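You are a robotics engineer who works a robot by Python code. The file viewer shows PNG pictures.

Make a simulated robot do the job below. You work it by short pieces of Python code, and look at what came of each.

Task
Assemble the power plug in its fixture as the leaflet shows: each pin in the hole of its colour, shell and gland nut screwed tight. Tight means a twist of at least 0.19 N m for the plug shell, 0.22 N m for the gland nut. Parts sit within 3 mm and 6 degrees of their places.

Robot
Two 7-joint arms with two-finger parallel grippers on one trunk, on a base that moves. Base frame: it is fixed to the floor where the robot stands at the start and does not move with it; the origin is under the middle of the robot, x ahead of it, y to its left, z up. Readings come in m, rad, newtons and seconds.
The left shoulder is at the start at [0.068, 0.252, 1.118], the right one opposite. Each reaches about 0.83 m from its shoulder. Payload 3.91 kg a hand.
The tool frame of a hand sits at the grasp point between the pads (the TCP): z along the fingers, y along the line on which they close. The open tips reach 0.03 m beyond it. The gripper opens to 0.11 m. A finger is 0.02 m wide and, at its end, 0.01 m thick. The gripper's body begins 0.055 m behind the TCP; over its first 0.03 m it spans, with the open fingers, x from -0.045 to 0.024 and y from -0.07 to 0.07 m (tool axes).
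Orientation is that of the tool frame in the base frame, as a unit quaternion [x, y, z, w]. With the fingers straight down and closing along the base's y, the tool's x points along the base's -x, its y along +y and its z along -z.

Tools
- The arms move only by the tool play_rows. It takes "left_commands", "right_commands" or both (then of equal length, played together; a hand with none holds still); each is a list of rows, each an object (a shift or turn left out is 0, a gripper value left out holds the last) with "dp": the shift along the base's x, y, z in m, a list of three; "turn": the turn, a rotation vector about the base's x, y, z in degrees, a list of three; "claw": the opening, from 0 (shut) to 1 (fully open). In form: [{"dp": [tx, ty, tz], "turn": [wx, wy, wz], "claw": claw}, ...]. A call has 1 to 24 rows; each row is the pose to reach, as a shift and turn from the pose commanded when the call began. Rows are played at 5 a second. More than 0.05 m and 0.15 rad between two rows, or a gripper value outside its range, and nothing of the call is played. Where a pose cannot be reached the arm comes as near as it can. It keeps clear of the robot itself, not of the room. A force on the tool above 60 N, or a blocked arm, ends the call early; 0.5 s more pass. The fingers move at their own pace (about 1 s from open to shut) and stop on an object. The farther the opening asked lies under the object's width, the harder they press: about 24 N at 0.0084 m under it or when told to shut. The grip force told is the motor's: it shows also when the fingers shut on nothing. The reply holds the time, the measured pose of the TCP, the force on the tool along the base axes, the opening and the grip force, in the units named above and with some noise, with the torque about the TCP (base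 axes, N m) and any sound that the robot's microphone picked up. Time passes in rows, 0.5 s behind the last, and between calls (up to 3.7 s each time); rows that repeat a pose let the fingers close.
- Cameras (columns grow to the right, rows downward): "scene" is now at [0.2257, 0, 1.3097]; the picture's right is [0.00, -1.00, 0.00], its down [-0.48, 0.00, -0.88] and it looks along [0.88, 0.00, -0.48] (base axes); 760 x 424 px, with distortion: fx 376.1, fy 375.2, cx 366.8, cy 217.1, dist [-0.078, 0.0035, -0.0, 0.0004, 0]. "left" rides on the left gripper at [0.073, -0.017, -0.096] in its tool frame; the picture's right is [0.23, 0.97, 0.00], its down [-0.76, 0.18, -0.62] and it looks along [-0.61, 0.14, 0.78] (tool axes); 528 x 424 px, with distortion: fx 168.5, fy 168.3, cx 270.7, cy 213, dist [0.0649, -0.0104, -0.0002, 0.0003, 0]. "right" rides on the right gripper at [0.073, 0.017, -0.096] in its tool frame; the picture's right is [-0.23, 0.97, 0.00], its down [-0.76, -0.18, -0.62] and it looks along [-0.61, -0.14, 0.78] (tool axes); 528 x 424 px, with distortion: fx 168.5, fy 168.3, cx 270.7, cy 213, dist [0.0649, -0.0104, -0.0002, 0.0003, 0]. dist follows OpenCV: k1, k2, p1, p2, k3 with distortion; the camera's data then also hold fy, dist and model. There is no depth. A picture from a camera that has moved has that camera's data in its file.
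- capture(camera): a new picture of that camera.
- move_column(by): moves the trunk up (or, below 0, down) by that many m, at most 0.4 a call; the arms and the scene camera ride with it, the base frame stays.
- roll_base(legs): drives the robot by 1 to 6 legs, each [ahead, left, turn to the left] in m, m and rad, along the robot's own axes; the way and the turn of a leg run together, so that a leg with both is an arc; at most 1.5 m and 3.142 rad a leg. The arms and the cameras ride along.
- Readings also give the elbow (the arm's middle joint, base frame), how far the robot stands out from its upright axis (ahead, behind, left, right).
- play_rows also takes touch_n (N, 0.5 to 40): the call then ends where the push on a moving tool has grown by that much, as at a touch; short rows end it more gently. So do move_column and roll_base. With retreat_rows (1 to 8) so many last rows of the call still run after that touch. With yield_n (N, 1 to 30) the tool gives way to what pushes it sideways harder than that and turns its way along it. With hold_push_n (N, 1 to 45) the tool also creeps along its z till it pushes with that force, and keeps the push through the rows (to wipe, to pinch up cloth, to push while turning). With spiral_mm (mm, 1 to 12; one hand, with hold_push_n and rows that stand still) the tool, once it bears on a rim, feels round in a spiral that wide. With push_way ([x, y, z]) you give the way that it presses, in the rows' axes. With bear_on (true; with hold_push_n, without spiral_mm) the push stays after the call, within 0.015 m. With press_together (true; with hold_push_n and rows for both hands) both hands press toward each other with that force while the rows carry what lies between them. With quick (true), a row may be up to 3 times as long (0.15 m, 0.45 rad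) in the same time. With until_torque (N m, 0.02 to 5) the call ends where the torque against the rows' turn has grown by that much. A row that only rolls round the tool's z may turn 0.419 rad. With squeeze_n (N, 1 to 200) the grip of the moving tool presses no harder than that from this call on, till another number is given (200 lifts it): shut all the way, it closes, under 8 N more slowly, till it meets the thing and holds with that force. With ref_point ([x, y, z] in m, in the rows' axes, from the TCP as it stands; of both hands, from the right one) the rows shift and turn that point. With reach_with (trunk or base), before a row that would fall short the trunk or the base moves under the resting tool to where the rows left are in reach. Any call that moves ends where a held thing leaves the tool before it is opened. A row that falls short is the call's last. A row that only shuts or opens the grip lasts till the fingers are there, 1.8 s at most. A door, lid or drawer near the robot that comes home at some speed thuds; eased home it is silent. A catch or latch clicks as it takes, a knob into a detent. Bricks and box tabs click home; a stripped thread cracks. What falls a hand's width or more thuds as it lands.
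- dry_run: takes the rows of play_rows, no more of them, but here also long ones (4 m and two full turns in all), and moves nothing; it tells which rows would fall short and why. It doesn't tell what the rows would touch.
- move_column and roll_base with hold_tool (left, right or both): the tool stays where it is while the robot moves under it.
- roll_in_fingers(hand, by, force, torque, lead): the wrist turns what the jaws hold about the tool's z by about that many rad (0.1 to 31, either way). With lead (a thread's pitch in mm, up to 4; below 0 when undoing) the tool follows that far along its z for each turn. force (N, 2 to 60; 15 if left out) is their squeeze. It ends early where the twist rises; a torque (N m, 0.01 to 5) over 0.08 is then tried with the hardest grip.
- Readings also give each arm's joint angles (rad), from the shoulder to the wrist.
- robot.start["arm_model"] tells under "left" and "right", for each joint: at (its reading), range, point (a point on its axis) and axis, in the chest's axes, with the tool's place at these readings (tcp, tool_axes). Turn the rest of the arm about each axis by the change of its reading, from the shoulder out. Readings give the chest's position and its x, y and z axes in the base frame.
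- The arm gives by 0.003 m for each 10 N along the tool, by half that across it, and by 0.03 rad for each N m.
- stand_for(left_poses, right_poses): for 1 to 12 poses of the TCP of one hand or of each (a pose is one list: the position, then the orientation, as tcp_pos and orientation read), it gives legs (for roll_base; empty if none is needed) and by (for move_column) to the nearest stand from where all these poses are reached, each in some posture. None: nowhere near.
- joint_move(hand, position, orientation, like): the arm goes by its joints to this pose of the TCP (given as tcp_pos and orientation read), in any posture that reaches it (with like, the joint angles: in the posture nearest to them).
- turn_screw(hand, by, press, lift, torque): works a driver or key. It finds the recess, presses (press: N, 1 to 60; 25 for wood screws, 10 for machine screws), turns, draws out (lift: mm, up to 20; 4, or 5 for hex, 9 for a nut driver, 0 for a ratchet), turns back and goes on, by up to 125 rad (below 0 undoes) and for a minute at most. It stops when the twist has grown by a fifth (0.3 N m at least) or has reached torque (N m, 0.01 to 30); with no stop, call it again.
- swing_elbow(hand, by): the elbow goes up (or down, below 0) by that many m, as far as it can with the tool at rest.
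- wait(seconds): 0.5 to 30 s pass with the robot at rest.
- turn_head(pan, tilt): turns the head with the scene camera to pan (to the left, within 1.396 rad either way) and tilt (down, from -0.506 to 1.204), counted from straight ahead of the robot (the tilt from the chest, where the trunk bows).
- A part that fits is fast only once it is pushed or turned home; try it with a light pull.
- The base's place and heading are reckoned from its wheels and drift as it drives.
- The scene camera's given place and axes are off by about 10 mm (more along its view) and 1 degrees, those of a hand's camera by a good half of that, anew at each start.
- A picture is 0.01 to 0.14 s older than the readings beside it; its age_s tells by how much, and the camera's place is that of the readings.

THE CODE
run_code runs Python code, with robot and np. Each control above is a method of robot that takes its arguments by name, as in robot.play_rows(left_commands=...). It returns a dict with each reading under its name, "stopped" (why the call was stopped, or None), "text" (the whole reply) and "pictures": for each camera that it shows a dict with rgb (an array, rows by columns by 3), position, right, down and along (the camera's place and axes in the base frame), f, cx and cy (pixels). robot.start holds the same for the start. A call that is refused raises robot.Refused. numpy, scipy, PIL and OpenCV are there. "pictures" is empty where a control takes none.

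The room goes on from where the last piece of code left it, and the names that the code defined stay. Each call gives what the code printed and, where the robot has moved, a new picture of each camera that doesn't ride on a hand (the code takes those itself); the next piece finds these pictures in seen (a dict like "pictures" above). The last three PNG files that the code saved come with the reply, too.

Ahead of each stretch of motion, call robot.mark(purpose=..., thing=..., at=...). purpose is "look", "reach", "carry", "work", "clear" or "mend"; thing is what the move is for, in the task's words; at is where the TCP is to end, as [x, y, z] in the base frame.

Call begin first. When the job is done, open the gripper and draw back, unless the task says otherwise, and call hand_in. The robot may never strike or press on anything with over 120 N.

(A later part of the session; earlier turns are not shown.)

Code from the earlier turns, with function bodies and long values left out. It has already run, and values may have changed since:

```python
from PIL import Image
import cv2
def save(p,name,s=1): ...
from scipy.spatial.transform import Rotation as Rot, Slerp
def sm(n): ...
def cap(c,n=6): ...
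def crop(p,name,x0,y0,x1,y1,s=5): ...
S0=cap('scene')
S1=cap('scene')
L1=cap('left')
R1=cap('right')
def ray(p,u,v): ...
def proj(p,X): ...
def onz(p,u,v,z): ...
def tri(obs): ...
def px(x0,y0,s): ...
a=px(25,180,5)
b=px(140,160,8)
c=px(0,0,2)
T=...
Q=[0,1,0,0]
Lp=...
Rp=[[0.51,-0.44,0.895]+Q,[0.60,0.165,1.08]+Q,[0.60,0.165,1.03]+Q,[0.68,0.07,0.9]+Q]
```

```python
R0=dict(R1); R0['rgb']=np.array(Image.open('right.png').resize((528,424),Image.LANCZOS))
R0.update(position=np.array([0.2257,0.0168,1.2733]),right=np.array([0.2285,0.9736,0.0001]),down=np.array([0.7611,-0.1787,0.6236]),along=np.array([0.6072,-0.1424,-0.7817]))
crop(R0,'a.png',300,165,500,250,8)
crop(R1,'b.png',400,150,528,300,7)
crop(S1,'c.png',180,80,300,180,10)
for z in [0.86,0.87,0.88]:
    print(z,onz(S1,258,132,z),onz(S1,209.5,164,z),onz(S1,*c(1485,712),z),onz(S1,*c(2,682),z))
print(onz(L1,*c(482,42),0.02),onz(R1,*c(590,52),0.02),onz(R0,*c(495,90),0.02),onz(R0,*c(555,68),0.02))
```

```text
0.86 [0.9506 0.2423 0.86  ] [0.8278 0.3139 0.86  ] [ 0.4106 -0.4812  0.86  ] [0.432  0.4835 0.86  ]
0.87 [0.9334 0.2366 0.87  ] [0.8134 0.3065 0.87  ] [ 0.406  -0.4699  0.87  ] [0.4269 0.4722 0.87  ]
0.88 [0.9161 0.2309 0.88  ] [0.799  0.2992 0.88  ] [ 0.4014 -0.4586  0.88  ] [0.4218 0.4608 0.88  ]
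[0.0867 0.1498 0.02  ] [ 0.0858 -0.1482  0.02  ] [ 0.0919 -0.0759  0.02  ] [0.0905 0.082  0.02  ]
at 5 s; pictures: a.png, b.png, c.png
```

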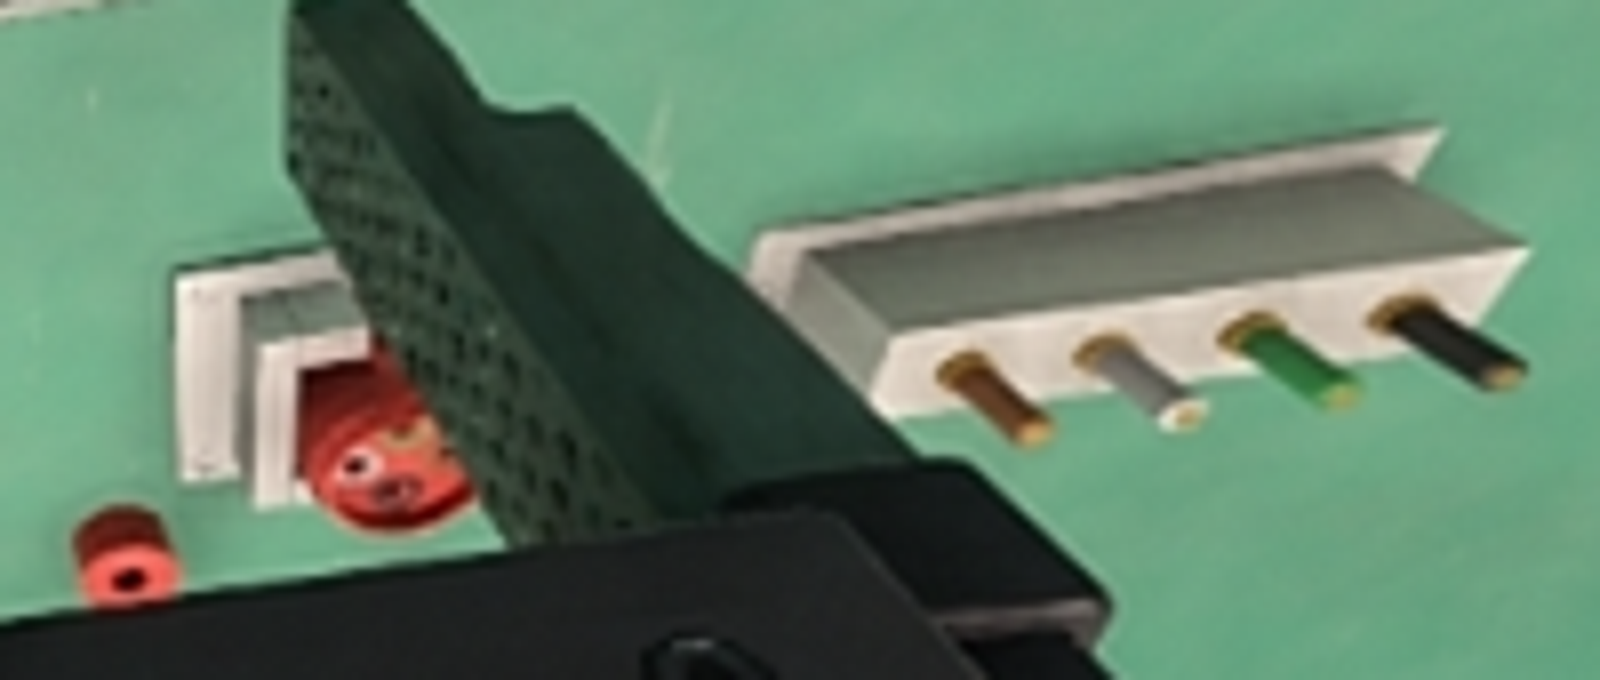

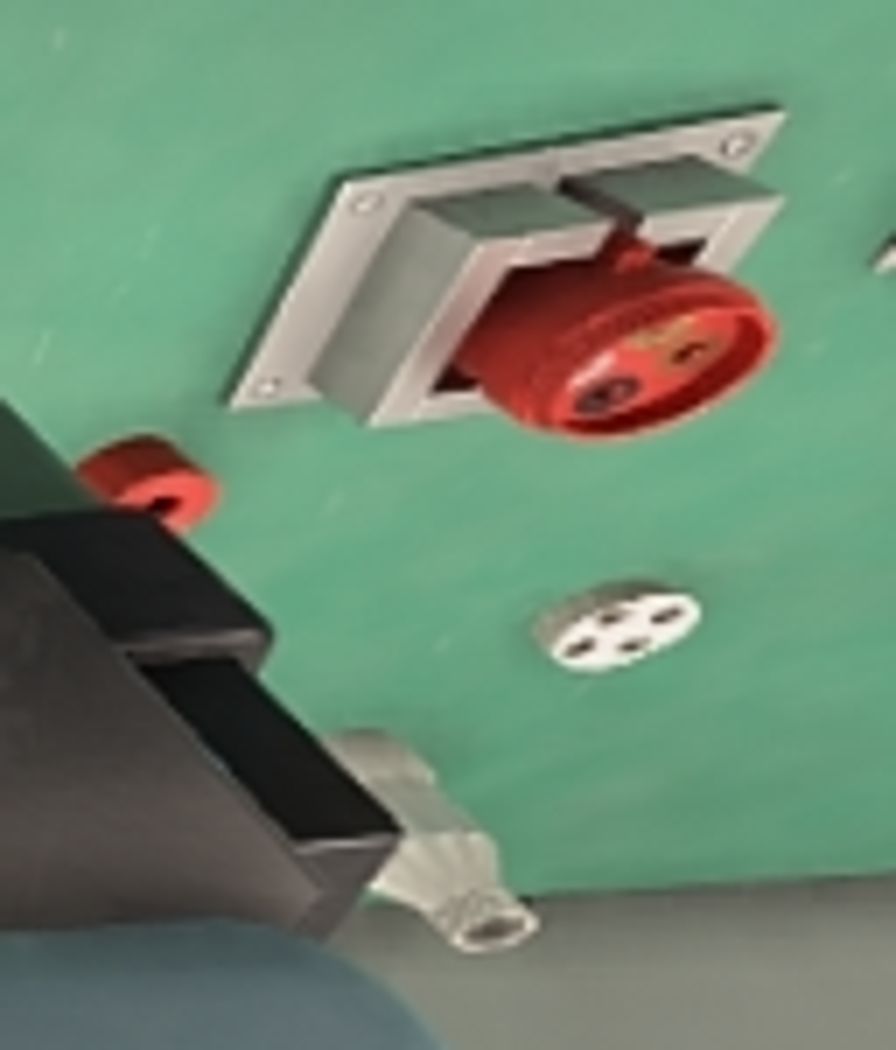

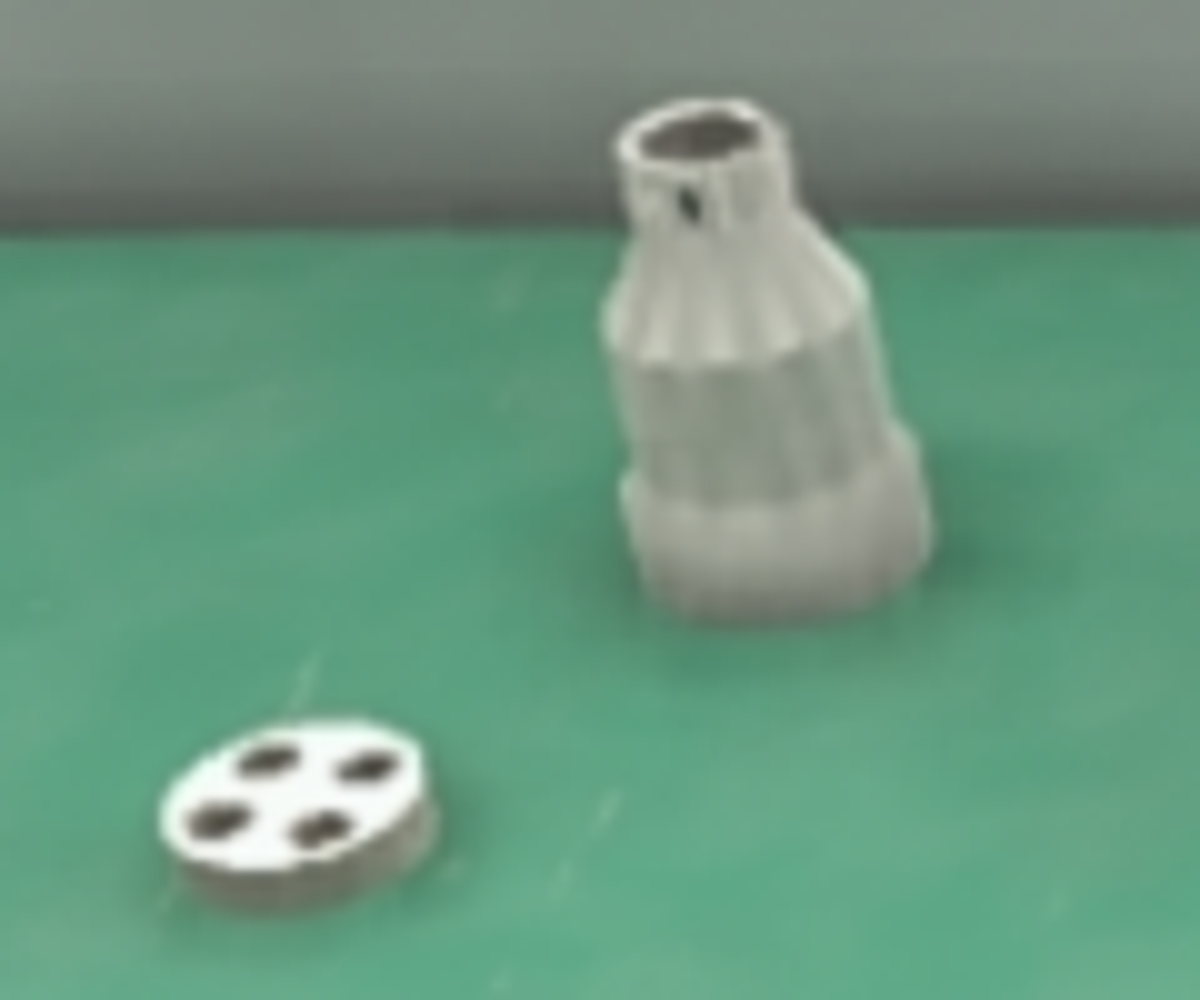

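```python
from scipy.optimize import least_squares
for p_,n_ in [(S0,'scene'),(S1,'scene'),(L1,'left'),(R0,'right'),(R1,'right')]: p_['cam']=n_
CAL={k:np.zeros(6) for k in ['scene','left','right']}
def cor(p,cal=None):
    k=(cal or CAL)[p['cam']]
    M=np.stack([p['right'],p['down'],p['along']],1); U,_,Vt=np.linalg.svd(M); M=U@Vt
    q=dict(p); q['position']=p['position']+M@k[3:]
    M2=M@Rot.from_rotvec(k[:3]).as_matrix()
    q['right'],q['down'],q['along']=M2.T
    return q
a=px(25,180,5); b=px(140,160,8); c=px(0,0,2); d=px(300,165,8); e=px(400,150,7); f=px(180,80,10)
OBS={'black':[(S1,*a(111,129)),(L1,*b(1129,588)),(R0,*d(1503,374))],'green':[(S1,*a(230,131)),(L1,*b(1030,568)),(R0,*d(1340,393))],
'grey':[(S1,*a(356,132)),(L1,*b(933,549)),(R0,*d(1184,413))],'brown':[(S1,*a(485,134)),(L1,*b(831,531)),(R0,*d(1035,431))],
'rackNL':[(S1,*a(96,401)),(L1,*b(1227,418)),(R0,*d(1446,127))],'rackNR':[(S1,*a(689,418)),(L1,*b(771,320)),(R0,*d(760,234))],
'rtNL':[(S1,*a(62,260)),(L1,*b(1200,505)),(R0,*d(1532,248))],'rtNR':[(S1,*a(586,268)),(L1,*b(786,424)),(R0,*d(895,335))],
'rtFR':[(S1,*a(641,177)),(L1,*b(773,495))],
'fixNL':[(S1,*a(900,485)),(L1,*b(586,233)),(R1,*e(788,111))],'fixNR':[(S1,*a(1352,495)),(R1,*e(343,184)),(R0,*d(175,276))],
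'fixFR':[(S1,*a(1405,226)),(R1,*e(229,408)),(R0,*d(181,481))],
'ftNR':[(S1,*a(1262,384)),(R1,*e(477,241)),(R0,*d(259,345))],'ftFR':[(S1,*a(1314,175)),(R1,*e(367,426)),(R0,*d(256,507))],'ftNL':[(S1,*a(956,379)),(R1,*e(783,197))],
'seal':[(S1,*c(1359,569)),(R1,*c(498,414)),(R0,*c(314,448))],
'nut':[(S1,*a(1492,108)),(R0,*d(129,578)),(R1,*e(160,506))],
'disc':[(S1,*f(294,794)),(R1,*e(623,630))],'shell':[(S1,*f(698,137)),(R1,*e(490,929))],
'hgrey':[(S1,*a(1179,208)),(R0,*d(355,466))],'hblack':[(S1,*a(1138,170)),(R0,*d(393,490)),(R1,*e(606,397))],'hbrown':[(S1,*a(1069,207)),(R1,*e(688,353)),(L1,*b(399,402))],
'corner':[(S1,*c(1485,712)),(R1,*c(452,351)),(R0,*c(249,394))]}
ZG=[['black','green','grey','brown'],['rackNL','rackNR','fixNL','fixNR','fixFR','corner'],['rtNL','rtNR','rtFR'],['ftNR','ftFR','ftNL'],['hgrey','hblack','hbrown']]
names=list(OBS)
def unpack(x):
    cal={k:x[6*i:6*i+6] for i,k in enumerate(['scene','left','right'])}
    return cal,{n:x[18+3*i:21+3*i] for i,n in enumerate(names)}
def res(x):
    cal,P=unpack(x); r=[]; cache={}
    for n in names:
        for p,u,v in OBS[n]:
            if id(p) not in cache: cache[id(p)]=cor(p,cal)
            r+=list((proj(cache[id(p)],P[n])[0]-[u,v])/0.3)
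    for k in cal:
        s=1 if k=='scene' else 0.55
        r+=list(cal[k][:3]/(0.012*s))+list(cal[k][3:]/(0.008*s))
    for g in ZG:
        z=np.array([P[n][2]+(0.003 if n=='corner' else 0) for n in g]); r+=list((z-z.mean())/0.0005)
    return np.array(r)
x0=np.concatenate([np.zeros(18)]+[tri(OBS[n])[0] for n in names])
s=least_squares(res,x0,loss='soft_l1',x_scale=0.01)
CAL,P=unpack(s.x); print(CAL, np.sqrt(np.mean(s.fun**2)))
for n in names: print(n,P[n])
```

```text
{'scene': array([-0.0049,  0.0046,  0.005 ,  0.0004,  0.0094,  0.0143]), 'left': array([ 0.0024, -0.0004, -0.0017, -0.0012, -0.0004,  0.0005]), 'right': array([-0.0057, -0.0084, -0.0082,  0.0011,  0.0016, -0.0046])} 0.5161813453114246
black [0.6009 0.4552 0.9358]
green [0.5992 0.4156 0.9359]
grey [0.5987 0.3766 0.9357]
brown [0.5978 0.3375 0.9356]
rackNL [0.5711 0.4941 0.8515]
rackNR [0.5667 0.2978 0.8514]
rtNL [0.5823 0.4809 0.9017]
rtNR [0.5788 0.3136 0.9017]
rtFR [0.6164 0.3127 0.9017]
fixNL [0.5421 0.226  0.8518]
fixNR [0.539  0.0972 0.8517]
fixFR [0.6458 0.0943 0.8516]
ftNR [0.5519 0.1191 0.8836]
ftFR [0.6355 0.1171 0.8834]
ftNL [0.5541 0.2041 0.8833]
seal [ 0.5144 -0.443   0.8583]
nut [0.6808 0.0676 0.8707]
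disc [0.8308 0.3068 0.8533]
shell [0.9425 0.2341 0.9373]
hgrey [0.5938 0.1448 0.91  ]
hblack [0.6096 0.1596 0.91  ]
hbrown [0.5942 0.1757 0.91  ]
corner [ 0.4062 -0.4754  0.8485]
at 5 s; pictures: none, as the robot has not moved
```

```python
AM=robot.start['arm_model']
def rodr(a,t):
    K=np.array([[0,-a[2],a[1]],[a[2],0,-a[0]],[-a[1],a[0],0]]); return np.eye(3)+np.sin(t)*K+(1-np.cos(t))*K@K
def fk(h,q,full=False):
    m=AM[h]; R=np.eye(3); t=np.zeros(3); pts=[]
    for i in range(7):
        ax=np.array(m['axis'][i]); ax=ax/np.linalg.norm(ax); p=np.array(m['point'][i]); pts.append(R@p+t)
        Ri=rodr(ax,q[i]-m['at'][i]); t=t+R@(p-Ri@p); R=R@Ri
    X=R@np.array(m['tcp'])+t; A=R@np.array(m['tool_axes']).T
    return (X,A,pts) if full else (X,A)
def chest(bx,by,bh,dz=0):
    Rz=rodr([0,0,1],bh); return np.array([bx,by,0])+Rz@np.array([0.051,0,1.1267+dz]), Rz@rodr([0,1,0],0.4946)
RD=np.diag([-1.,1,-1])
def Rtool(yaw,pitch=0): return rodr([0,1,0],-np.radians(pitch))@rodr([0,0,1],np.radians(yaw))@RD
def ik(h,X,A,ch,q0,w=0.02):
    rg=np.array(AM[h]['range']); mid=rg.mean(1); hw=(rg[:,1]-rg[:,0])/2
    Xc=ch[1].T@(np.array(X)-ch[0]); Ac=ch[1].T@A
    def r(q):
        x,a_=fk(h,q); return np.concatenate([(x-Xc)*10,Rot.from_matrix(a_@Ac.T).as_rotvec()*2,w*((q-mid)/hw)**3,0.002*(q-q0)])
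    s=least_squares(r,np.clip(q0,rg[:,0]+1e-3,rg[:,1]-1e-3),bounds=(rg[:,0],rg[:,1]),max_nfev=80)
    return s.x,np.linalg.norm(s.fun[:3])/10,np.min(np.minimum(s.x-rg[:,0],rg[:,1]-s.x))
st=robot.capture(camera='scene'); print(st.keys())
qL=np.array([0.705, 2.25, 0.353, 2.018, 2.435, -1.719, 0.569]); qR=np.array([2.862, 1.222, -1.538, 2.187, -0.845, 2.011, -2.002])
ch=chest(0,0,0); print(ch[0]+ch[1]@fk('right',qR)[0])
TL={'black':[0.60,0.455,0.94],'brownUp':[0.598,0.3375,1.0],'plug':[0.594,0.16,0.945],'plugUp':[0.594,0.16,1.03],'disc':[0.83,0.307,0.88],'shell':[0.9425,0.234,0.90],'shellUp':[0.93,0.234,0.98]}
TR={'seal':[0.514,-0.443,0.88],'plug':[0.594,0.16,1.03],'plugUp':[0.594,0.16,1.07],'nut':[0.68,0.068,0.88]}
for stand in [(0.15,0.05,0),(0.225,0.05,0),(0.27,0.03,0),(0.225,0.05,-0.25)]:
    ch=chest(*stand); print(stand)
    for k,X in TL.items():
        q,er,mg=ik('left',X,Rtool(0),ch,qL); print('  L',k,np.round(q,2),round(er,4),round(mg,2))
    for k,X in TR.items():
        q,er,mg=ik('right',X,Rtool(0),ch,qR); print('  R',k,np.round(q,2),round(er,4),round(mg,2))
```

```text
dict_keys(['stopped', 'text', 'taken', 'pictures'])
[ 0.3003 -0.3192  1.1781]
(0.15, 0.05, 0)
  L black [-0.22  2.01  0.54  1.94  1.81 -1.25  0.6 ] 0.0 0.55
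  L brownUp [-0.34  2.2   0.89  2.04  1.92 -1.35  0.91] 0.0 0.37
  L plug [-0.97  2.57  1.51  1.98  1.65 -1.53  1.4 ] 0.0003 0.0
  L plugUp [-0.8   2.57  1.56  1.94  1.84 -1.61  1.37] 0.002 0.0
  L disc [-1.15  2.57  1.56  1.12  1.53 -1.39  0.54] 0.023 0.0
  L shell [-1.14  2.57  1.57  1.15  1.49 -1.1   0.59] 0.0991 0.0
  L shellUp [-1.02  2.57  1.57  1.17  1.56 -1.22  0.6 ] 0.0903 0.0
  R seal [ 0.62  1.78 -0.43  2.05 -1.52  1.21 -2.73] 0.0 0.27
  R plug [ 2.37 -0.09 -1.62  1.38 -1.26  1.56 -1.68] 0.0 0.31
  R plugUp [ 2.44 -0.1  -1.59  1.33 -1.19  1.61 -1.71] 0.0 0.3
  R nut [ 2.07  0.11 -1.72  1.35 -1.53  1.42 -1.9 ] 0.0 0.51
(0.225, 0.05, 0)
  L black [ 0.24  1.91  0.12  2.21  1.75 -1.26  0.67] 0.0 0.31
  L brownUp [-0.13  2.09  0.74  2.31  1.92 -1.33  1.03] 0.0 0.21
  L plug [-0.73  2.57  1.27  2.24  1.74 -1.31  1.6 ] 0.0 0.0
  L plugUp [-0.51  2.56  1.32  2.19  2.   -1.37  1.5 ] 0.0 0.01
  L disc [-0.89  2.54  1.1   1.34  1.82 -1.26  0.67] 0.0 0.02
  L shell [-1.13  2.57  1.57  1.24  1.51 -1.26  0.67] 0.0599 0.0
  L shellUp [-1.    2.57  1.57  1.25  1.6  -1.38  0.68] 0.0537 0.0
  R seal [ 1.17  1.94 -1.05  2.25 -1.56  1.13 -2.75] 0.0 0.25
  R plug [ 2.4  -0.07 -1.58  1.64 -1.24  1.52 -1.44] 0.0 0.33
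  R plugUp [ 2.47 -0.07 -1.53  1.59 -1.17  1.57 -1.47] 0.0 0.33
  R nut [ 2.09  0.18 -1.74  1.67 -1.56  1.4  -1.65] 0.0 0.58
(0.27, 0.03, 0)
  L black [ 0.71  1.92 -0.37  2.31  1.74 -1.24  0.61] 0.0 0.2
  L brownUp [ 0.15  2.    0.49  2.45  1.92 -1.33  1.01] 0.0 0.07
  L plug [-0.65  2.51  1.21  2.42  1.73 -1.25  1.7 ] 0.0 0.05
  L plugUp [-0.44  2.49  1.31  2.36  2.04 -1.33  1.58] 0.0 0.08
  L disc [-0.79  2.42  0.99  1.58  1.8  -1.19  0.75] 0.0 0.14
  L shell [-1.13  2.57  1.57  1.26  1.52 -1.38  0.68] 0.0329 0.0
  L shellUp [-0.99  2.57  1.57  1.27  1.62 -1.51  0.7 ] 0.0278 0.0
  R seal [ 1.24  2.05 -1.18  2.41 -1.61  1.06 -2.7 ] 0.0 0.1
  R plug [ 2.42 -0.14 -1.55  1.69 -1.23  1.5  -1.32] 0.0 0.26
  R plugUp [ 2.49 -0.14 -1.5   1.64 -1.15  1.55 -1.35] 0.0 0.26
  R nut [ 2.1   0.13 -1.75  1.78 -1.57  1.4  -1.5 ] 0.0 0.53
(0.225, 0.05, -0.25)
  L black [ 1.31  2.08 -1.02  2.35  1.73 -1.24  0.59] 0.0 0.17
  L brownUp [ 0.84  1.98 -0.23  2.49  1.92 -1.35  1.01] 0.0 0.02
  L plug [-0.48  2.3   1.    2.47  1.74 -1.21  1.74] 0.0 0.04
  L plugUp [-0.27  2.28  1.1   2.41  2.04 -1.34  1.62] 0.0 0.1
  L disc [-0.59  2.19  0.73  1.65  1.83 -1.13  0.77] 0.0 0.38
  L shell [-0.9   2.53  1.09  1.    1.91 -1.33  0.56] 0.0 0.03
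  L shellUp [-0.76  2.49  1.11  1.08  1.92 -1.46  0.6 ] 0.0 0.07
  R seal [ 1.77  1.42 -1.41  2.1  -1.67  1.49 -2.71] 0.0 0.3
  R plug [ 2.42 -0.35 -1.55  1.39 -1.22  1.53 -1.66] 0.0 0.05
  R plugUp [ 2.51 -0.35 -1.52  1.34 -1.15  1.57 -1.69] 0.0 0.05
  R nut [ 2.06 -0.15 -1.71  1.38 -1.55  1.43 -1.86] 0.0 0.25
at 5 s; pictures: none, as the robot has not moved
```

```python
qLn=np.array([2.3,0.7,-2.0,2.0,1.8,-1.3,0.7])
for stand in [(0.225,0.05,0),(0.25,0.03,0),(0.225,0.03,-0.15),(0.21,0.02,-0.25),(0.24,-0.04,-0.1),(0.2,0.0,-0.35)]:
    ch=chest(*stand); print(stand)
    for k,X in TL.items():
        q,er,mg=ik('left',X,Rtool(0),ch,qL); q2,er2,mg2=ik('left',X,Rtool(0),ch,qLn); print('  L',k,np.round(q,2),round(er,4),round(mg,2),'|',np.round(q2,2),round(er2,4),round(mg2,2))
    for k,X in TR.items():
        q,er,mg=ik('right',X,Rtool(0),ch,qR); print('  R',k,np.round(q,2),round(er,4),round(mg,2))
for lp in [[[0.9425,0.234,0.90]+Q],[[0.9425,0.234,0.90]+Q,[0.594,0.16,1.0]+Q]]:
    print(robot.stand_for(left_poses=lp)['text'])
for x in [0.85,0.9,0.95,1.0]:
    print(x,robot.stand_for(left_poses=[[x,0.25,0.95]+Q],right_poses=[[x,-0.25,0.95]+Q])['text'])
```

```text
(0.225, 0.05, 0)
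  L black [ 0.24  1.91  0.12  2.21  1.75 -1.26  0.67] 0.0 0.31 | [ 1.8   1.5  -1.25  2.21  1.59 -1.63  0.71] 0.0 0.31
  L brownUp [-0.13  2.09  0.74  2.31  1.92 -1.33  1.03] 0.0 0.21 | [ 2.23  1.19 -1.49  2.31  1.77 -1.7   1.13] 0.0 0.21
  L plug [-0.73  2.57  1.27  2.24  1.74 -1.31  1.6 ] 0.0 0.0 | [ 2.21  0.61 -1.66  2.24  1.66 -1.49  1.63] 0.0 0.27
  L plugUp [-0.51  2.56  1.32  2.19  2.   -1.37  1.5 ] 0.0 0.01 | [ 2.37  0.61 -1.54  2.19  1.89 -1.59  1.59] 0.0 0.33
  L disc [-0.89  2.54  1.1   1.34  1.82 -1.26  0.67] 0.0 0.02 | [ 2.    0.65 -1.61  1.34  1.54 -1.48  0.69] 0.0 0.52
  L shell [-1.13  2.57  1.57  1.24  1.51 -1.26  0.67] 0.0599 0.0 | [ 2.   -0.01 -1.36  0.19  1.35 -1.53  0.2 ] 0.0054 0.16
  L shellUp [-1.    2.57  1.57  1.25  1.6  -1.38  0.68] 0.0537 0.0 | [ 2.13  0.04 -1.42  0.3   1.44 -1.67  0.26] 0.0002 0.26
  R seal [ 1.17  1.94 -1.05  2.25 -1.56  1.13 -2.75] 0.0 0.25
  R plug [ 2.4  -0.07 -1.58  1.64 -1.24  1.52 -1.44] 0.0 0.33
  R plugUp [ 2.47 -0.07 -1.53  1.59 -1.17  1.57 -1.47] 0.0 0.33
  R nut [ 2.09  0.18 -1.74  1.67 -1.56  1.4  -1.65] 0.0 0.58
(0.25, 0.03, 0)
  L black [ 0.55  1.91 -0.2   2.25  1.75 -1.25  0.61] 0.0 0.26 | [ 0.56  1.89 -0.21  2.25  1.74 -1.27  0.61] 0.0 0.26
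  L brownUp [ 0.05  2.02  0.57  2.38  1.92 -1.34  0.99] 0.0 0.13 | [ 2.19  1.3  -1.42  2.38  1.79 -1.73  1.1 ] 0.0 0.13
  L plug [-0.65  2.51  1.2   2.35  1.74 -1.26  1.64] 0.0 0.05 | [ 2.21  0.68 -1.65  2.35  1.66 -1.5   1.67] 0.0 0.16
  L plugUp [-0.46  2.49  1.29  2.3   2.02 -1.35  1.52] 0.0 0.08 | [ 2.37  0.68 -1.52  2.3   1.91 -1.6   1.63] 0.0 0.22
  L disc [-0.83  2.46  1.03  1.48  1.82 -1.21  0.7 ] 0.0 0.1 | [ 2.    0.75 -1.61  1.48  1.53 -1.48  0.73] 0.0 0.52
  L shell [-1.13  2.57  1.57  1.23  1.52 -1.34  0.66] 0.0421 0.0 | [ 2.    0.23 -1.52  0.64  1.5  -1.55  0.41] 0.0 0.46
  L shellUp [-0.99  2.57  1.57  1.24  1.61 -1.47  0.67] 0.0366 0.0 | [ 2.16  0.29 -1.6   0.77  1.63 -1.64  0.48] 0.0 0.37
  R seal [ 1.19  2.   -1.11  2.37 -1.59  1.09 -2.68] 0.0 0.15
  R plug [ 2.41 -0.14 -1.56  1.63 -1.23  1.51 -1.38] 0.0 0.27
  R plugUp [ 2.48 -0.13 -1.52  1.59 -1.16  1.56 -1.41] 0.0 0.27
  R nut [ 2.1   0.13 -1.74  1.71 -1.56  1.4  -1.56] 0.0 0.53
(0.225, 0.03, -0.15)
  L black [ 1.05  1.98 -0.75  2.26  1.75 -1.24  0.56] 0.0 0.25 | [ 1.14  1.94 -0.8   2.26  1.73 -1.29  0.57] 0.0 0.25
  L brownUp [ 0.53  1.97  0.07  2.41  1.92 -1.35  0.96] 0.0 0.1 | [ 1.95  1.5  -1.16  2.41  1.78 -1.77  1.08] 0.0 0.1
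  L plug [-0.53  2.35  1.05  2.41  1.75 -1.22  1.64] 0.0 0.1 | [ 2.18  0.88 -1.63  2.41  1.65 -1.54  1.68] 0.0 0.1
  L plugUp [-0.34  2.33  1.15  2.35  2.03 -1.35  1.53] 0.0 0.16 | [ 2.36  0.87 -1.51  2.35  1.91 -1.64  1.65] 0.0 0.16
  L disc [-0.71  2.3   0.85  1.53  1.85 -1.16  0.69] 0.0 0.27 | [ 1.97  0.96 -1.57  1.53  1.52 -1.49  0.73] 0.0 0.52
  L shell [-1.12  2.57  1.57  0.98  1.55 -1.47  0.55] 0.0117 0.0 | [ 2.01  0.47 -1.54  0.79  1.53 -1.54  0.47] 0.0 0.47
  L shellUp [-0.99  2.57  1.57  0.99  1.61 -1.62  0.57] 0.0066 0.0 | [ 2.17  0.52 -1.61  0.9   1.64 -1.64  0.53] 0.0 0.37
  R seal [ 1.4   1.58 -1.07  2.22 -1.67  1.44 -2.64] 0.0 0.29
  R plug [ 2.41 -0.3  -1.56  1.41 -1.23  1.53 -1.58] 0.0 0.1
  R plugUp [ 2.49 -0.3  -1.53  1.36 -1.15  1.57 -1.62] 0.0 0.1
  R nut [ 2.07 -0.08 -1.72  1.44 -1.55  1.42 -1.77] 0.0 0.32
(0.21, 0.02, -0.25)
  L black [ 1.31  2.07 -1.04  2.24  1.75 -1.25  0.48] 0.0 0.27 | [ 1.39  2.06 -1.08  2.24  1.73 -1.29  0.49] 0.0 0.27
  L brownUp [ 0.96  2.   -0.39  2.42  1.91 -1.36  0.88] 0.0 0.1 | [ 0.97  1.98 -0.39  2.42  1.9  -1.38  0.89] 0.0 0.1
  L plug [-0.39  2.2   0.88  2.46  1.74 -1.21  1.61] 0.0 0.05 | [ 2.15  1.06 -1.59  2.46  1.64 -1.57  1.65] 0.0 0.05
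  L plugUp [-0.18  2.19  0.97  2.4   2.03 -1.35  1.49] 0.0 0.11 | [ 2.34  1.04 -1.47  2.4   1.92 -1.69  1.64] 0.0 0.11
  L disc [-0.59  2.17  0.71  1.56  1.87 -1.14  0.66] 0.0 0.4 | [ 1.92  1.11 -1.51  1.56  1.51 -1.5   0.7 ] 0.0 0.51
  L shell [-0.92  2.53  1.08  0.88  1.93 -1.35  0.45] 0.0 0.04 | [ 2.01  0.65 -1.54  0.88  1.54 -1.54  0.48] 0.0 0.47
  L shellUp [-0.77  2.49  1.09  0.98  1.93 -1.48  0.5 ] 0.0 0.08 | [ 2.18  0.69 -1.61  0.98  1.62 -1.64  0.53] 0.0 0.36
  R seal [ 1.85  1.34 -1.49  2.13 -1.68  1.49 -2.6 ] 0.0 0.39
  R plug [ 2.43 -0.4  -1.57  1.29 -1.21  1.49 -1.71] 0.0086 0.0
  R plugUp [ 2.55 -0.4  -1.57  1.24 -1.09  1.5  -1.76] 0.0087 0.0
  R nut [ 2.04 -0.26 -1.69  1.21 -1.56  1.46 -1.92] 0.0 0.14
(0.24, -0.04, -0.1)
  L black [ 1.13  1.99 -0.86  2.12  1.78 -1.25  0.32] 0.0 0.4 | [ 1.22  1.96 -0.91  2.12  1.75 -1.3   0.33] 0.0 0.4
  L brownUp [ 0.84  1.98 -0.29  2.34  1.91 -1.36  0.71] 0.0 0.17 | [ 0.85  1.97 -0.29  2.34  1.9  -1.38  0.71] 0.0 0.17
  L plug [-0.37  2.19  0.86  2.48  1.74 -1.21  1.46] 0.0 0.03 | [ 2.14  1.08 -1.58  2.48  1.64 -1.58  1.5 ] 0.0 0.03
  L plugUp [-0.16  2.17  0.96  2.42  2.04 -1.36  1.34] 0.0 0.09 | [ 2.34  1.06 -1.46  2.42  1.92 -1.7   1.49] 0.0 0.09
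  L disc [-0.67  2.24  0.79  1.5   1.88 -1.15  0.54] 0.0 0.32 | [ 1.95  1.02 -1.54  1.5   1.51 -1.5   0.58] 0.0 0.51
  L shell [-1.12  2.57  1.56  0.88  1.57 -1.51  0.41] 0.0034 0.0 | [ 2.01  0.54 -1.54  0.83  1.53 -1.54  0.38] 0.0 0.47
  L shellUp [-0.85  2.57  1.26  0.93  1.83 -1.53  0.42] 0.0001 0.0 | [ 2.17  0.59 -1.61  0.92  1.63 -1.64  0.43] 0.0 0.37
  R seal [ 1.32  1.59 -1.02  2.44 -1.71  1.43 -2.38] 0.0 0.07
  R plug [ 2.44 -0.4  -1.57  1.3  -1.21  1.47 -1.55] 0.0106 0.0
  R plugUp [ 2.56 -0.4  -1.57  1.25 -1.08  1.48 -1.6 ] 0.0106 0.0
  R nut [ 2.05 -0.21 -1.7   1.33 -1.56  1.44 -1.7 ] 0.0 0.19
(0.2, 0.0, -0.35)
  L black [ 1.5   2.21 -1.26  2.19  1.75 -1.26  0.35] 0.0 0.32 | [ 1.55  2.2  -1.28  2.19  1.74 -1.29  0.36] 0.0 0.32
  L brownUp [ 1.35  2.11 -0.8   2.41  1.9  -1.4   0.76] 0.0 0.1 | [ 1.39  2.09 -0.82  2.41  1.89 -1.43  0.77] 0.0 0.1
  L plug [-0.15  2.01  0.61  2.51  1.74 -1.25  1.52] 0.0034 0.0 | [ 2.07  1.3  -1.5   2.51  1.65 -1.62  1.57] 0.0034 0.0
  L plugUp [ 0.15  2.04  0.63  2.47  2.04 -1.38  1.43] 0.0 0.05 | [ 2.28  1.26 -1.37  2.47  1.93 -1.76  1.6 ] 0.0 0.05
  L disc [-0.41  2.01  0.51  1.59  1.85 -1.14  0.6 ] 0.0 0.56 | [ 1.83  1.3  -1.42  1.59  1.51 -1.5   0.64] 0.0 0.51
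  L shell [-0.83  2.35  0.92  0.98  1.99 -1.29  0.43] 0.0 0.21 | [ 1.99  0.86 -1.53  0.98  1.54 -1.54  0.48] 0.0 0.47
  L shellUp [-0.66  2.32  0.93  1.07  1.97 -1.44  0.47] 0.0 0.25 | [ 2.18  0.89 -1.6   1.07  1.6  -1.66  0.52] 0.0 0.35
  R seal [ 1.98  1.11 -1.62  2.05 -1.66  1.48 -2.55] 0.0 0.45
  R plug [ 2.45 -0.4  -1.57  1.34 -1.21  1.33 -1.76] 0.0384 0.0
  R plugUp [ 2.58 -0.4  -1.57  1.3  -1.08  1.33 -1.81] 0.0379 0.0
  R nut [ 1.93 -0.4  -1.57  1.06 -1.71  1.5  -2.03] 0.0111 0.0
legs: [[0.3, 0.0, 0.0], [0.0, 0.0, -0.262]]
by: 0.0
legs: [[0.3, 0.15, 0.0], [0.0, 0.0, -0.262]]
by: 0.0
0.85 legs: [[0.3, 0.0, 0.0]]
by: 0.0
0.9 legs: [[0.375, 0.0, 0.0]]
by: 0.1
0.95 legs: [[0.375, 0.0, 0.0]]
by: 0.1
1.0 legs: [[0.375, 0.225, 0.0]]
by: 0.0
at 5 s; pictures: scene
```

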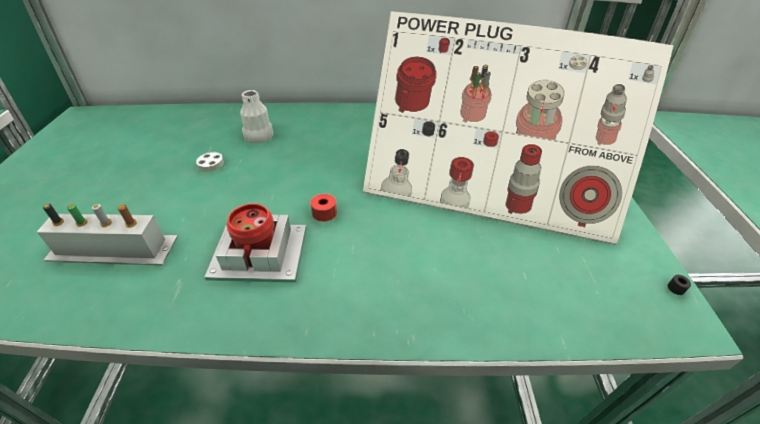

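```python
crop(R0,'a.png',0,0,528,130,3); crop(L1,'b.png',100,0,400,60,5); crop(R1,'c.png',200,0,500,60,5)
for u in [(820,172),(925,145),(428,263),(357,280)]: print(onz(cor(R0),*c(*u),0))
for z in [0.85,0.6,0.3]: print(z,[onz(cor(R0),u,0,z) for u in (290,330,400)],[onz(cor(L1),u,0,z) for u in (0,100,200)],[onz(cor(R1),u,0,z) for u in (400,527)])
```

```text
[0.4779 0.7709 0.    ]
[0.4861 1.023  0.    ]
[ 0.4302 -0.45    0.    ]
[ 0.4295 -0.7199  0.    ]
0.85 [array([0.1503, 0.0613, 0.85  ]), array([0.1652, 0.1215, 0.85  ]), array([0.192 , 0.2252, 0.85  ])] [array([ 0.2604, -0.1191,  0.85  ]), array([0.2212, 0.0418, 0.85  ]), array([0.18  , 0.2024, 0.85  ])] [array([ 0.1922, -0.0929,  0.85  ]), array([0.2391, 0.0923, 0.85  ])]
0.6 [array([0.1071, 0.0864, 0.6   ]), array([0.1306, 0.1818, 0.6   ]), array([0.173 , 0.3461, 0.6   ])] [array([ 0.2705, -0.369 ,  0.6   ]), array([ 0.21  , -0.1205,  0.6   ]), array([0.1463, 0.1274, 0.6   ])] [array([0.1732, 0.0281, 0.6   ]), array([0.2475, 0.3212, 0.6   ])]
0.3 [array([0.0552, 0.1166, 0.3   ]), array([0.0891, 0.2542, 0.3   ]), array([0.1503, 0.4912, 0.3   ])] [array([ 0.2825, -0.6689,  0.3   ]), array([ 0.1965, -0.3154,  0.3   ]), array([0.1058, 0.0374, 0.3   ])] [array([0.1503, 0.1733, 0.3   ]), array([0.2575, 0.5959, 0.3   ])]
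at 5 s; pictures: a.png, b.png, c.png
```

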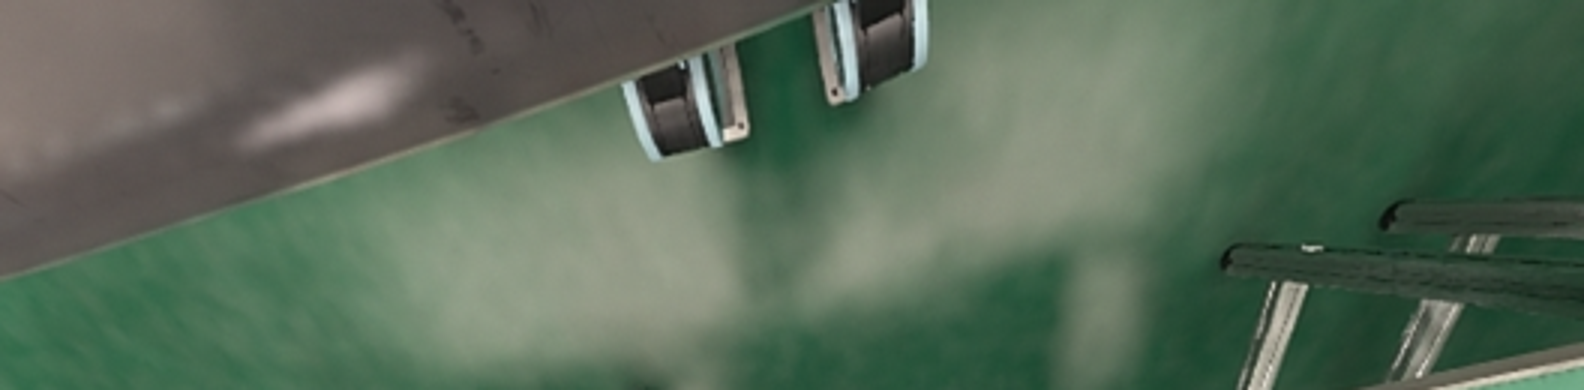

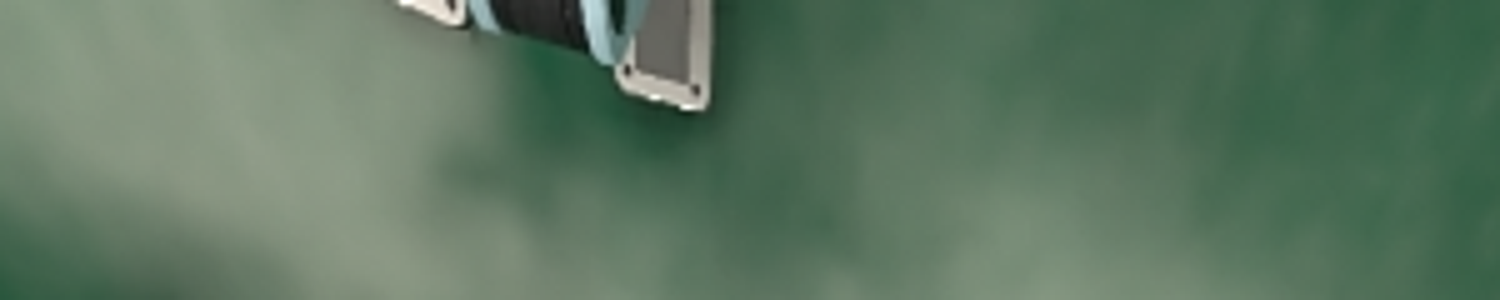

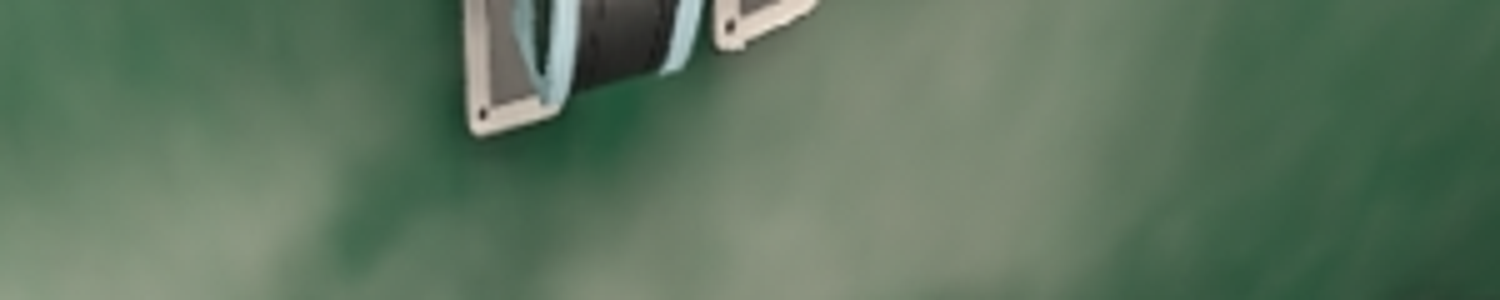

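```python
robot.mark(purpose="reach",thing="pins in the rack",at=[0.5735,0.414,1.215])
r=robot.roll_base(legs=[[0.26,0.055,0.0]])
print(r['text'])
r=robot.turn_head(pan=0.7,tilt=1.0); LAST=r
_cap=cap
def cap(c_,n=6):
    p=_cap(c_,n); p['cam']=c_; return p
S2=cap('scene'); L2=cap('left'); R2=cap('right')
save(S2,'a.png',2); save(L2,'b.png',2); save(R2,'c.png',2)
```

```text
clock: 7.8
left_tcp_pos: [0.5755, 0.4159, 1.2148]
left_orientation: [-0.002, 1.0, 0.0, 0.0]
left_ft_force: [-1.0, 0.5, 0.2]
left_wrist_torque: [0.03, 0.03, 0.02]
left_gripper_width: 0.1098
left_finger_force: 0.0
left_joint angles: [0.705, 2.25, 0.353, 2.018, 2.435, -1.719, 0.569]
left_elbow: [0.3117, 0.5566, 1.3385]
right_tcp_pos: [0.565, -0.2636, 1.179]
right_orientation: [-0.002, 1.0, -0.001, 0.0]
right_ft_force: [-0.1, 0.7, 0.2]
right_wrist_torque: [-0.02, -0.02, 0.01]
right_gripper_width: 0.1101
right_finger_force: 0.1
right_joint angles: [2.862, 1.222, -1.538, 2.187, -0.845, 2.011, -2.002]
right_elbow: [0.4319, -0.4989, 1.2214]
trunk travel left (down, up): [-0.383, 0.132]
robot x, y, heading: [0.2678, 0.0539, 0.005]
stands out: [0.364, 0.297, 0.586, 0.622]
chest position: [0.3141, 0.0545, 1.1277]
chest axes: [[0.8803, 0.0039, -0.4744], [-0.0044, 1.0, 0.0001], [0.4744, 0.002, 0.8803]]
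head pan, tilt: [0.0, 0.75]
at 9 s; pictures: scene, a.png, b.png, c.png
```

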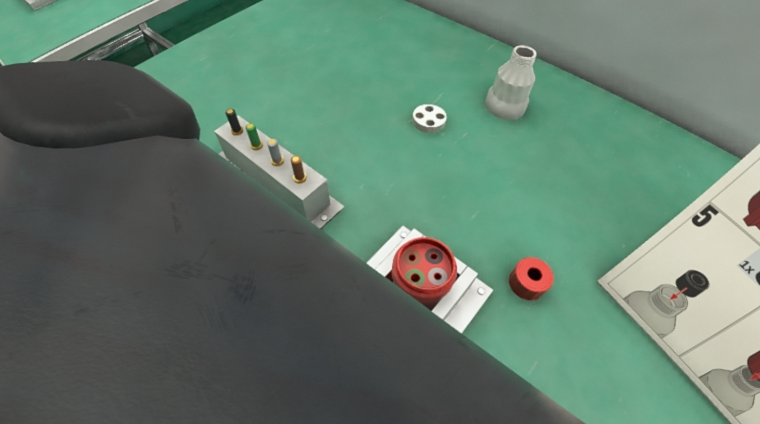

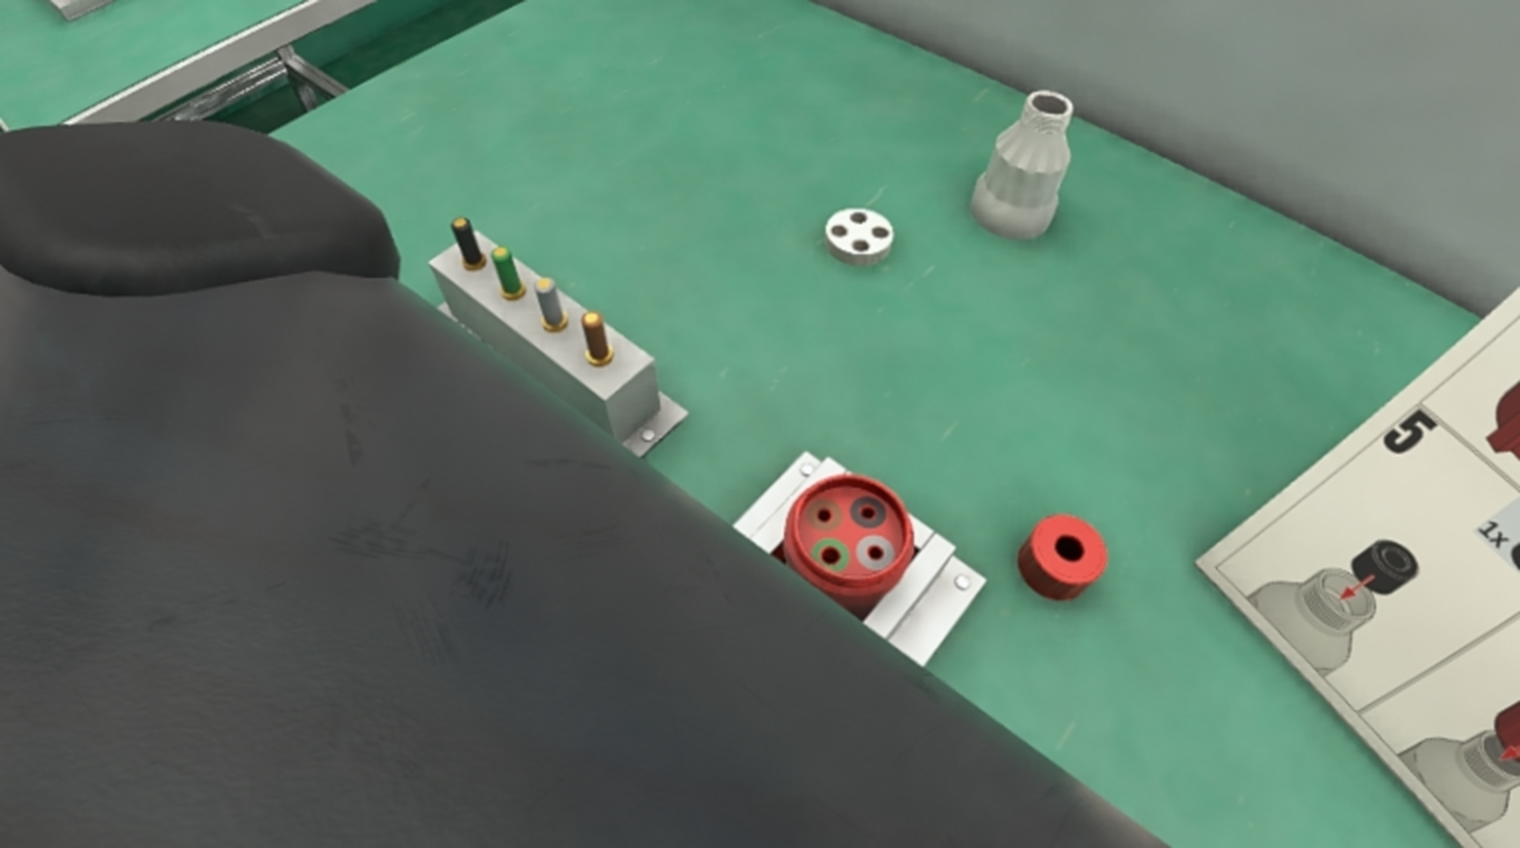

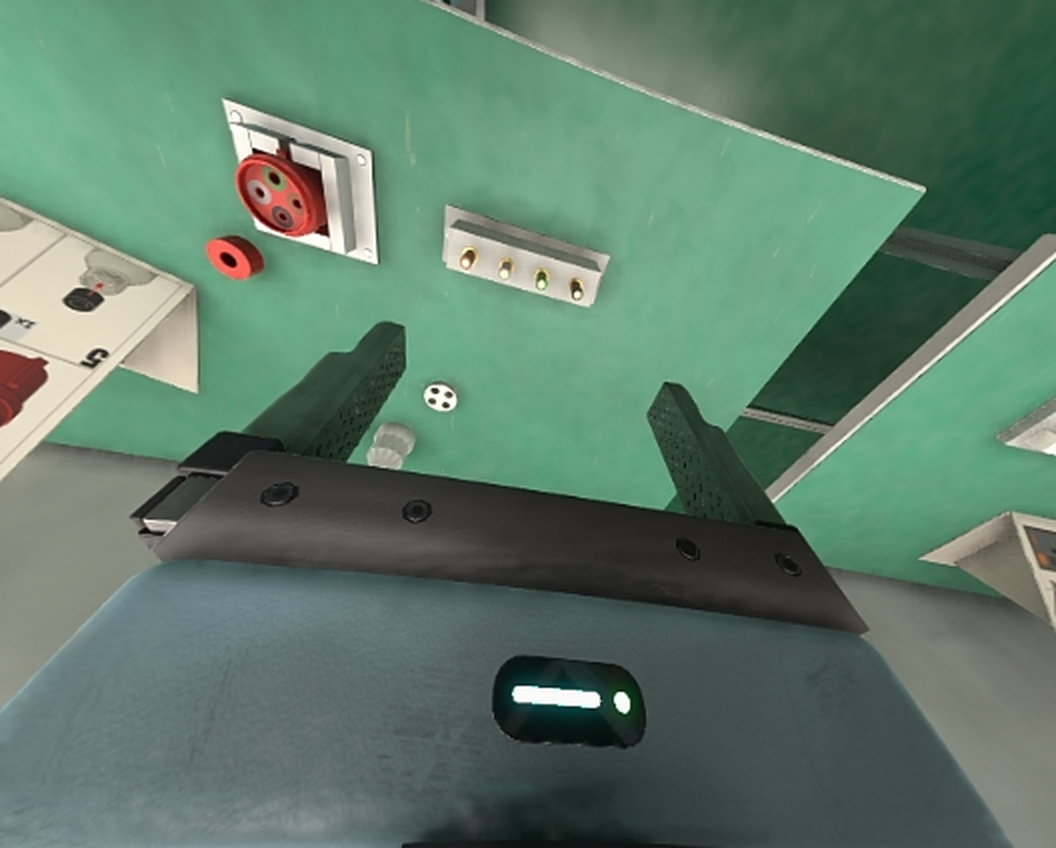

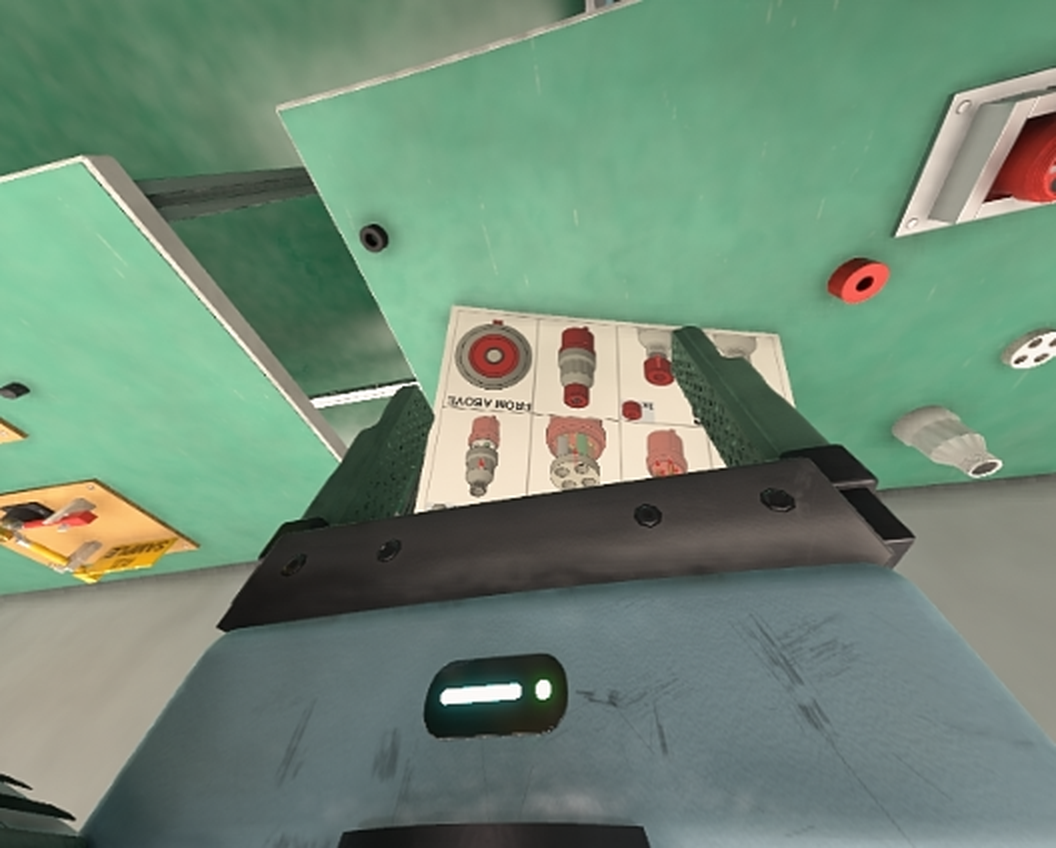

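```python
crop(S2,'a.png',200,95,360,235,7); crop(S2,'b.png',360,215,560,340,7); crop(L2,'c.png',95,40,315,160,7)
print(LAST['text'])
print({k:v for k,v in L2.items() if k!='rgb'}); print(repr(robot.capture(camera='left')['pictures']['left']['position'].tolist()))
```

```text
clock: 9.2
left_tcp_pos: [0.5768, 0.4148, 1.2129]
left_orientation: [-0.002, 1.0, 0.0, 0.0]
left_ft_force: [0.5, 0.2, -0.1]
left_wrist_torque: [-0.04, 0.01, 0.02]
left_gripper_width: 0.1098
left_finger_force: 0.1
left_joint angles: [0.705, 2.25, 0.353, 2.018, 2.435, -1.719, 0.569]
left_elbow: [0.3117, 0.5566, 1.3385]
right_tcp_pos: [0.5654, -0.2627, 1.1794]
right_orientation: [-0.002, 1.0, -0.001, 0.0]
right_ft_force: [0.2, 0.2, -0.3]
right_wrist_torque: [0.02, -0.04, 0.0]
right_gripper_width: 0.1101
right_finger_force: 0.0
right_joint angles: [2.862, 1.222, -1.538, 2.187, -0.845, 2.011, -2.002]
right_elbow: [0.4319, -0.4989, 1.2214]
trunk travel left (down, up): [-0.383, 0.132]
robot x, y, heading: [0.268, 0.054, 0.005]
stands out: [0.396, 0.297, 0.586, 0.622]
chest position: [0.3149, 0.0544, 1.1279]
chest axes: [[0.8801, 0.0038, -0.4747], [-0.0044, 1.0, 0.0], [0.4747, 0.0021, 0.8801]]
head pan, tilt: [0.698, 1.0]
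{'position': array([0.5045, 0.3962, 1.3097]), 'right': array([-0.2307,  0.973 , -0.0005]), 'down': array([0.7611, 0.1809, 0.6229]), 'along': array([ 0.6062,  0.1433, -0.7823]), 'f': 168.5, 'cx': 270.7, 'cy': 213.0, 'fy': 168.3, 'dist': array([ 0.0649, -0.0104, -0.0002,  0.0003,  0.    ]), 'model': 'radial', 'age_s': 0.027, 'cam': 'left'}
[0.5045, 0.3962, 1.3097]
at 9 s; pictures: a.png, b.png, c.png
```

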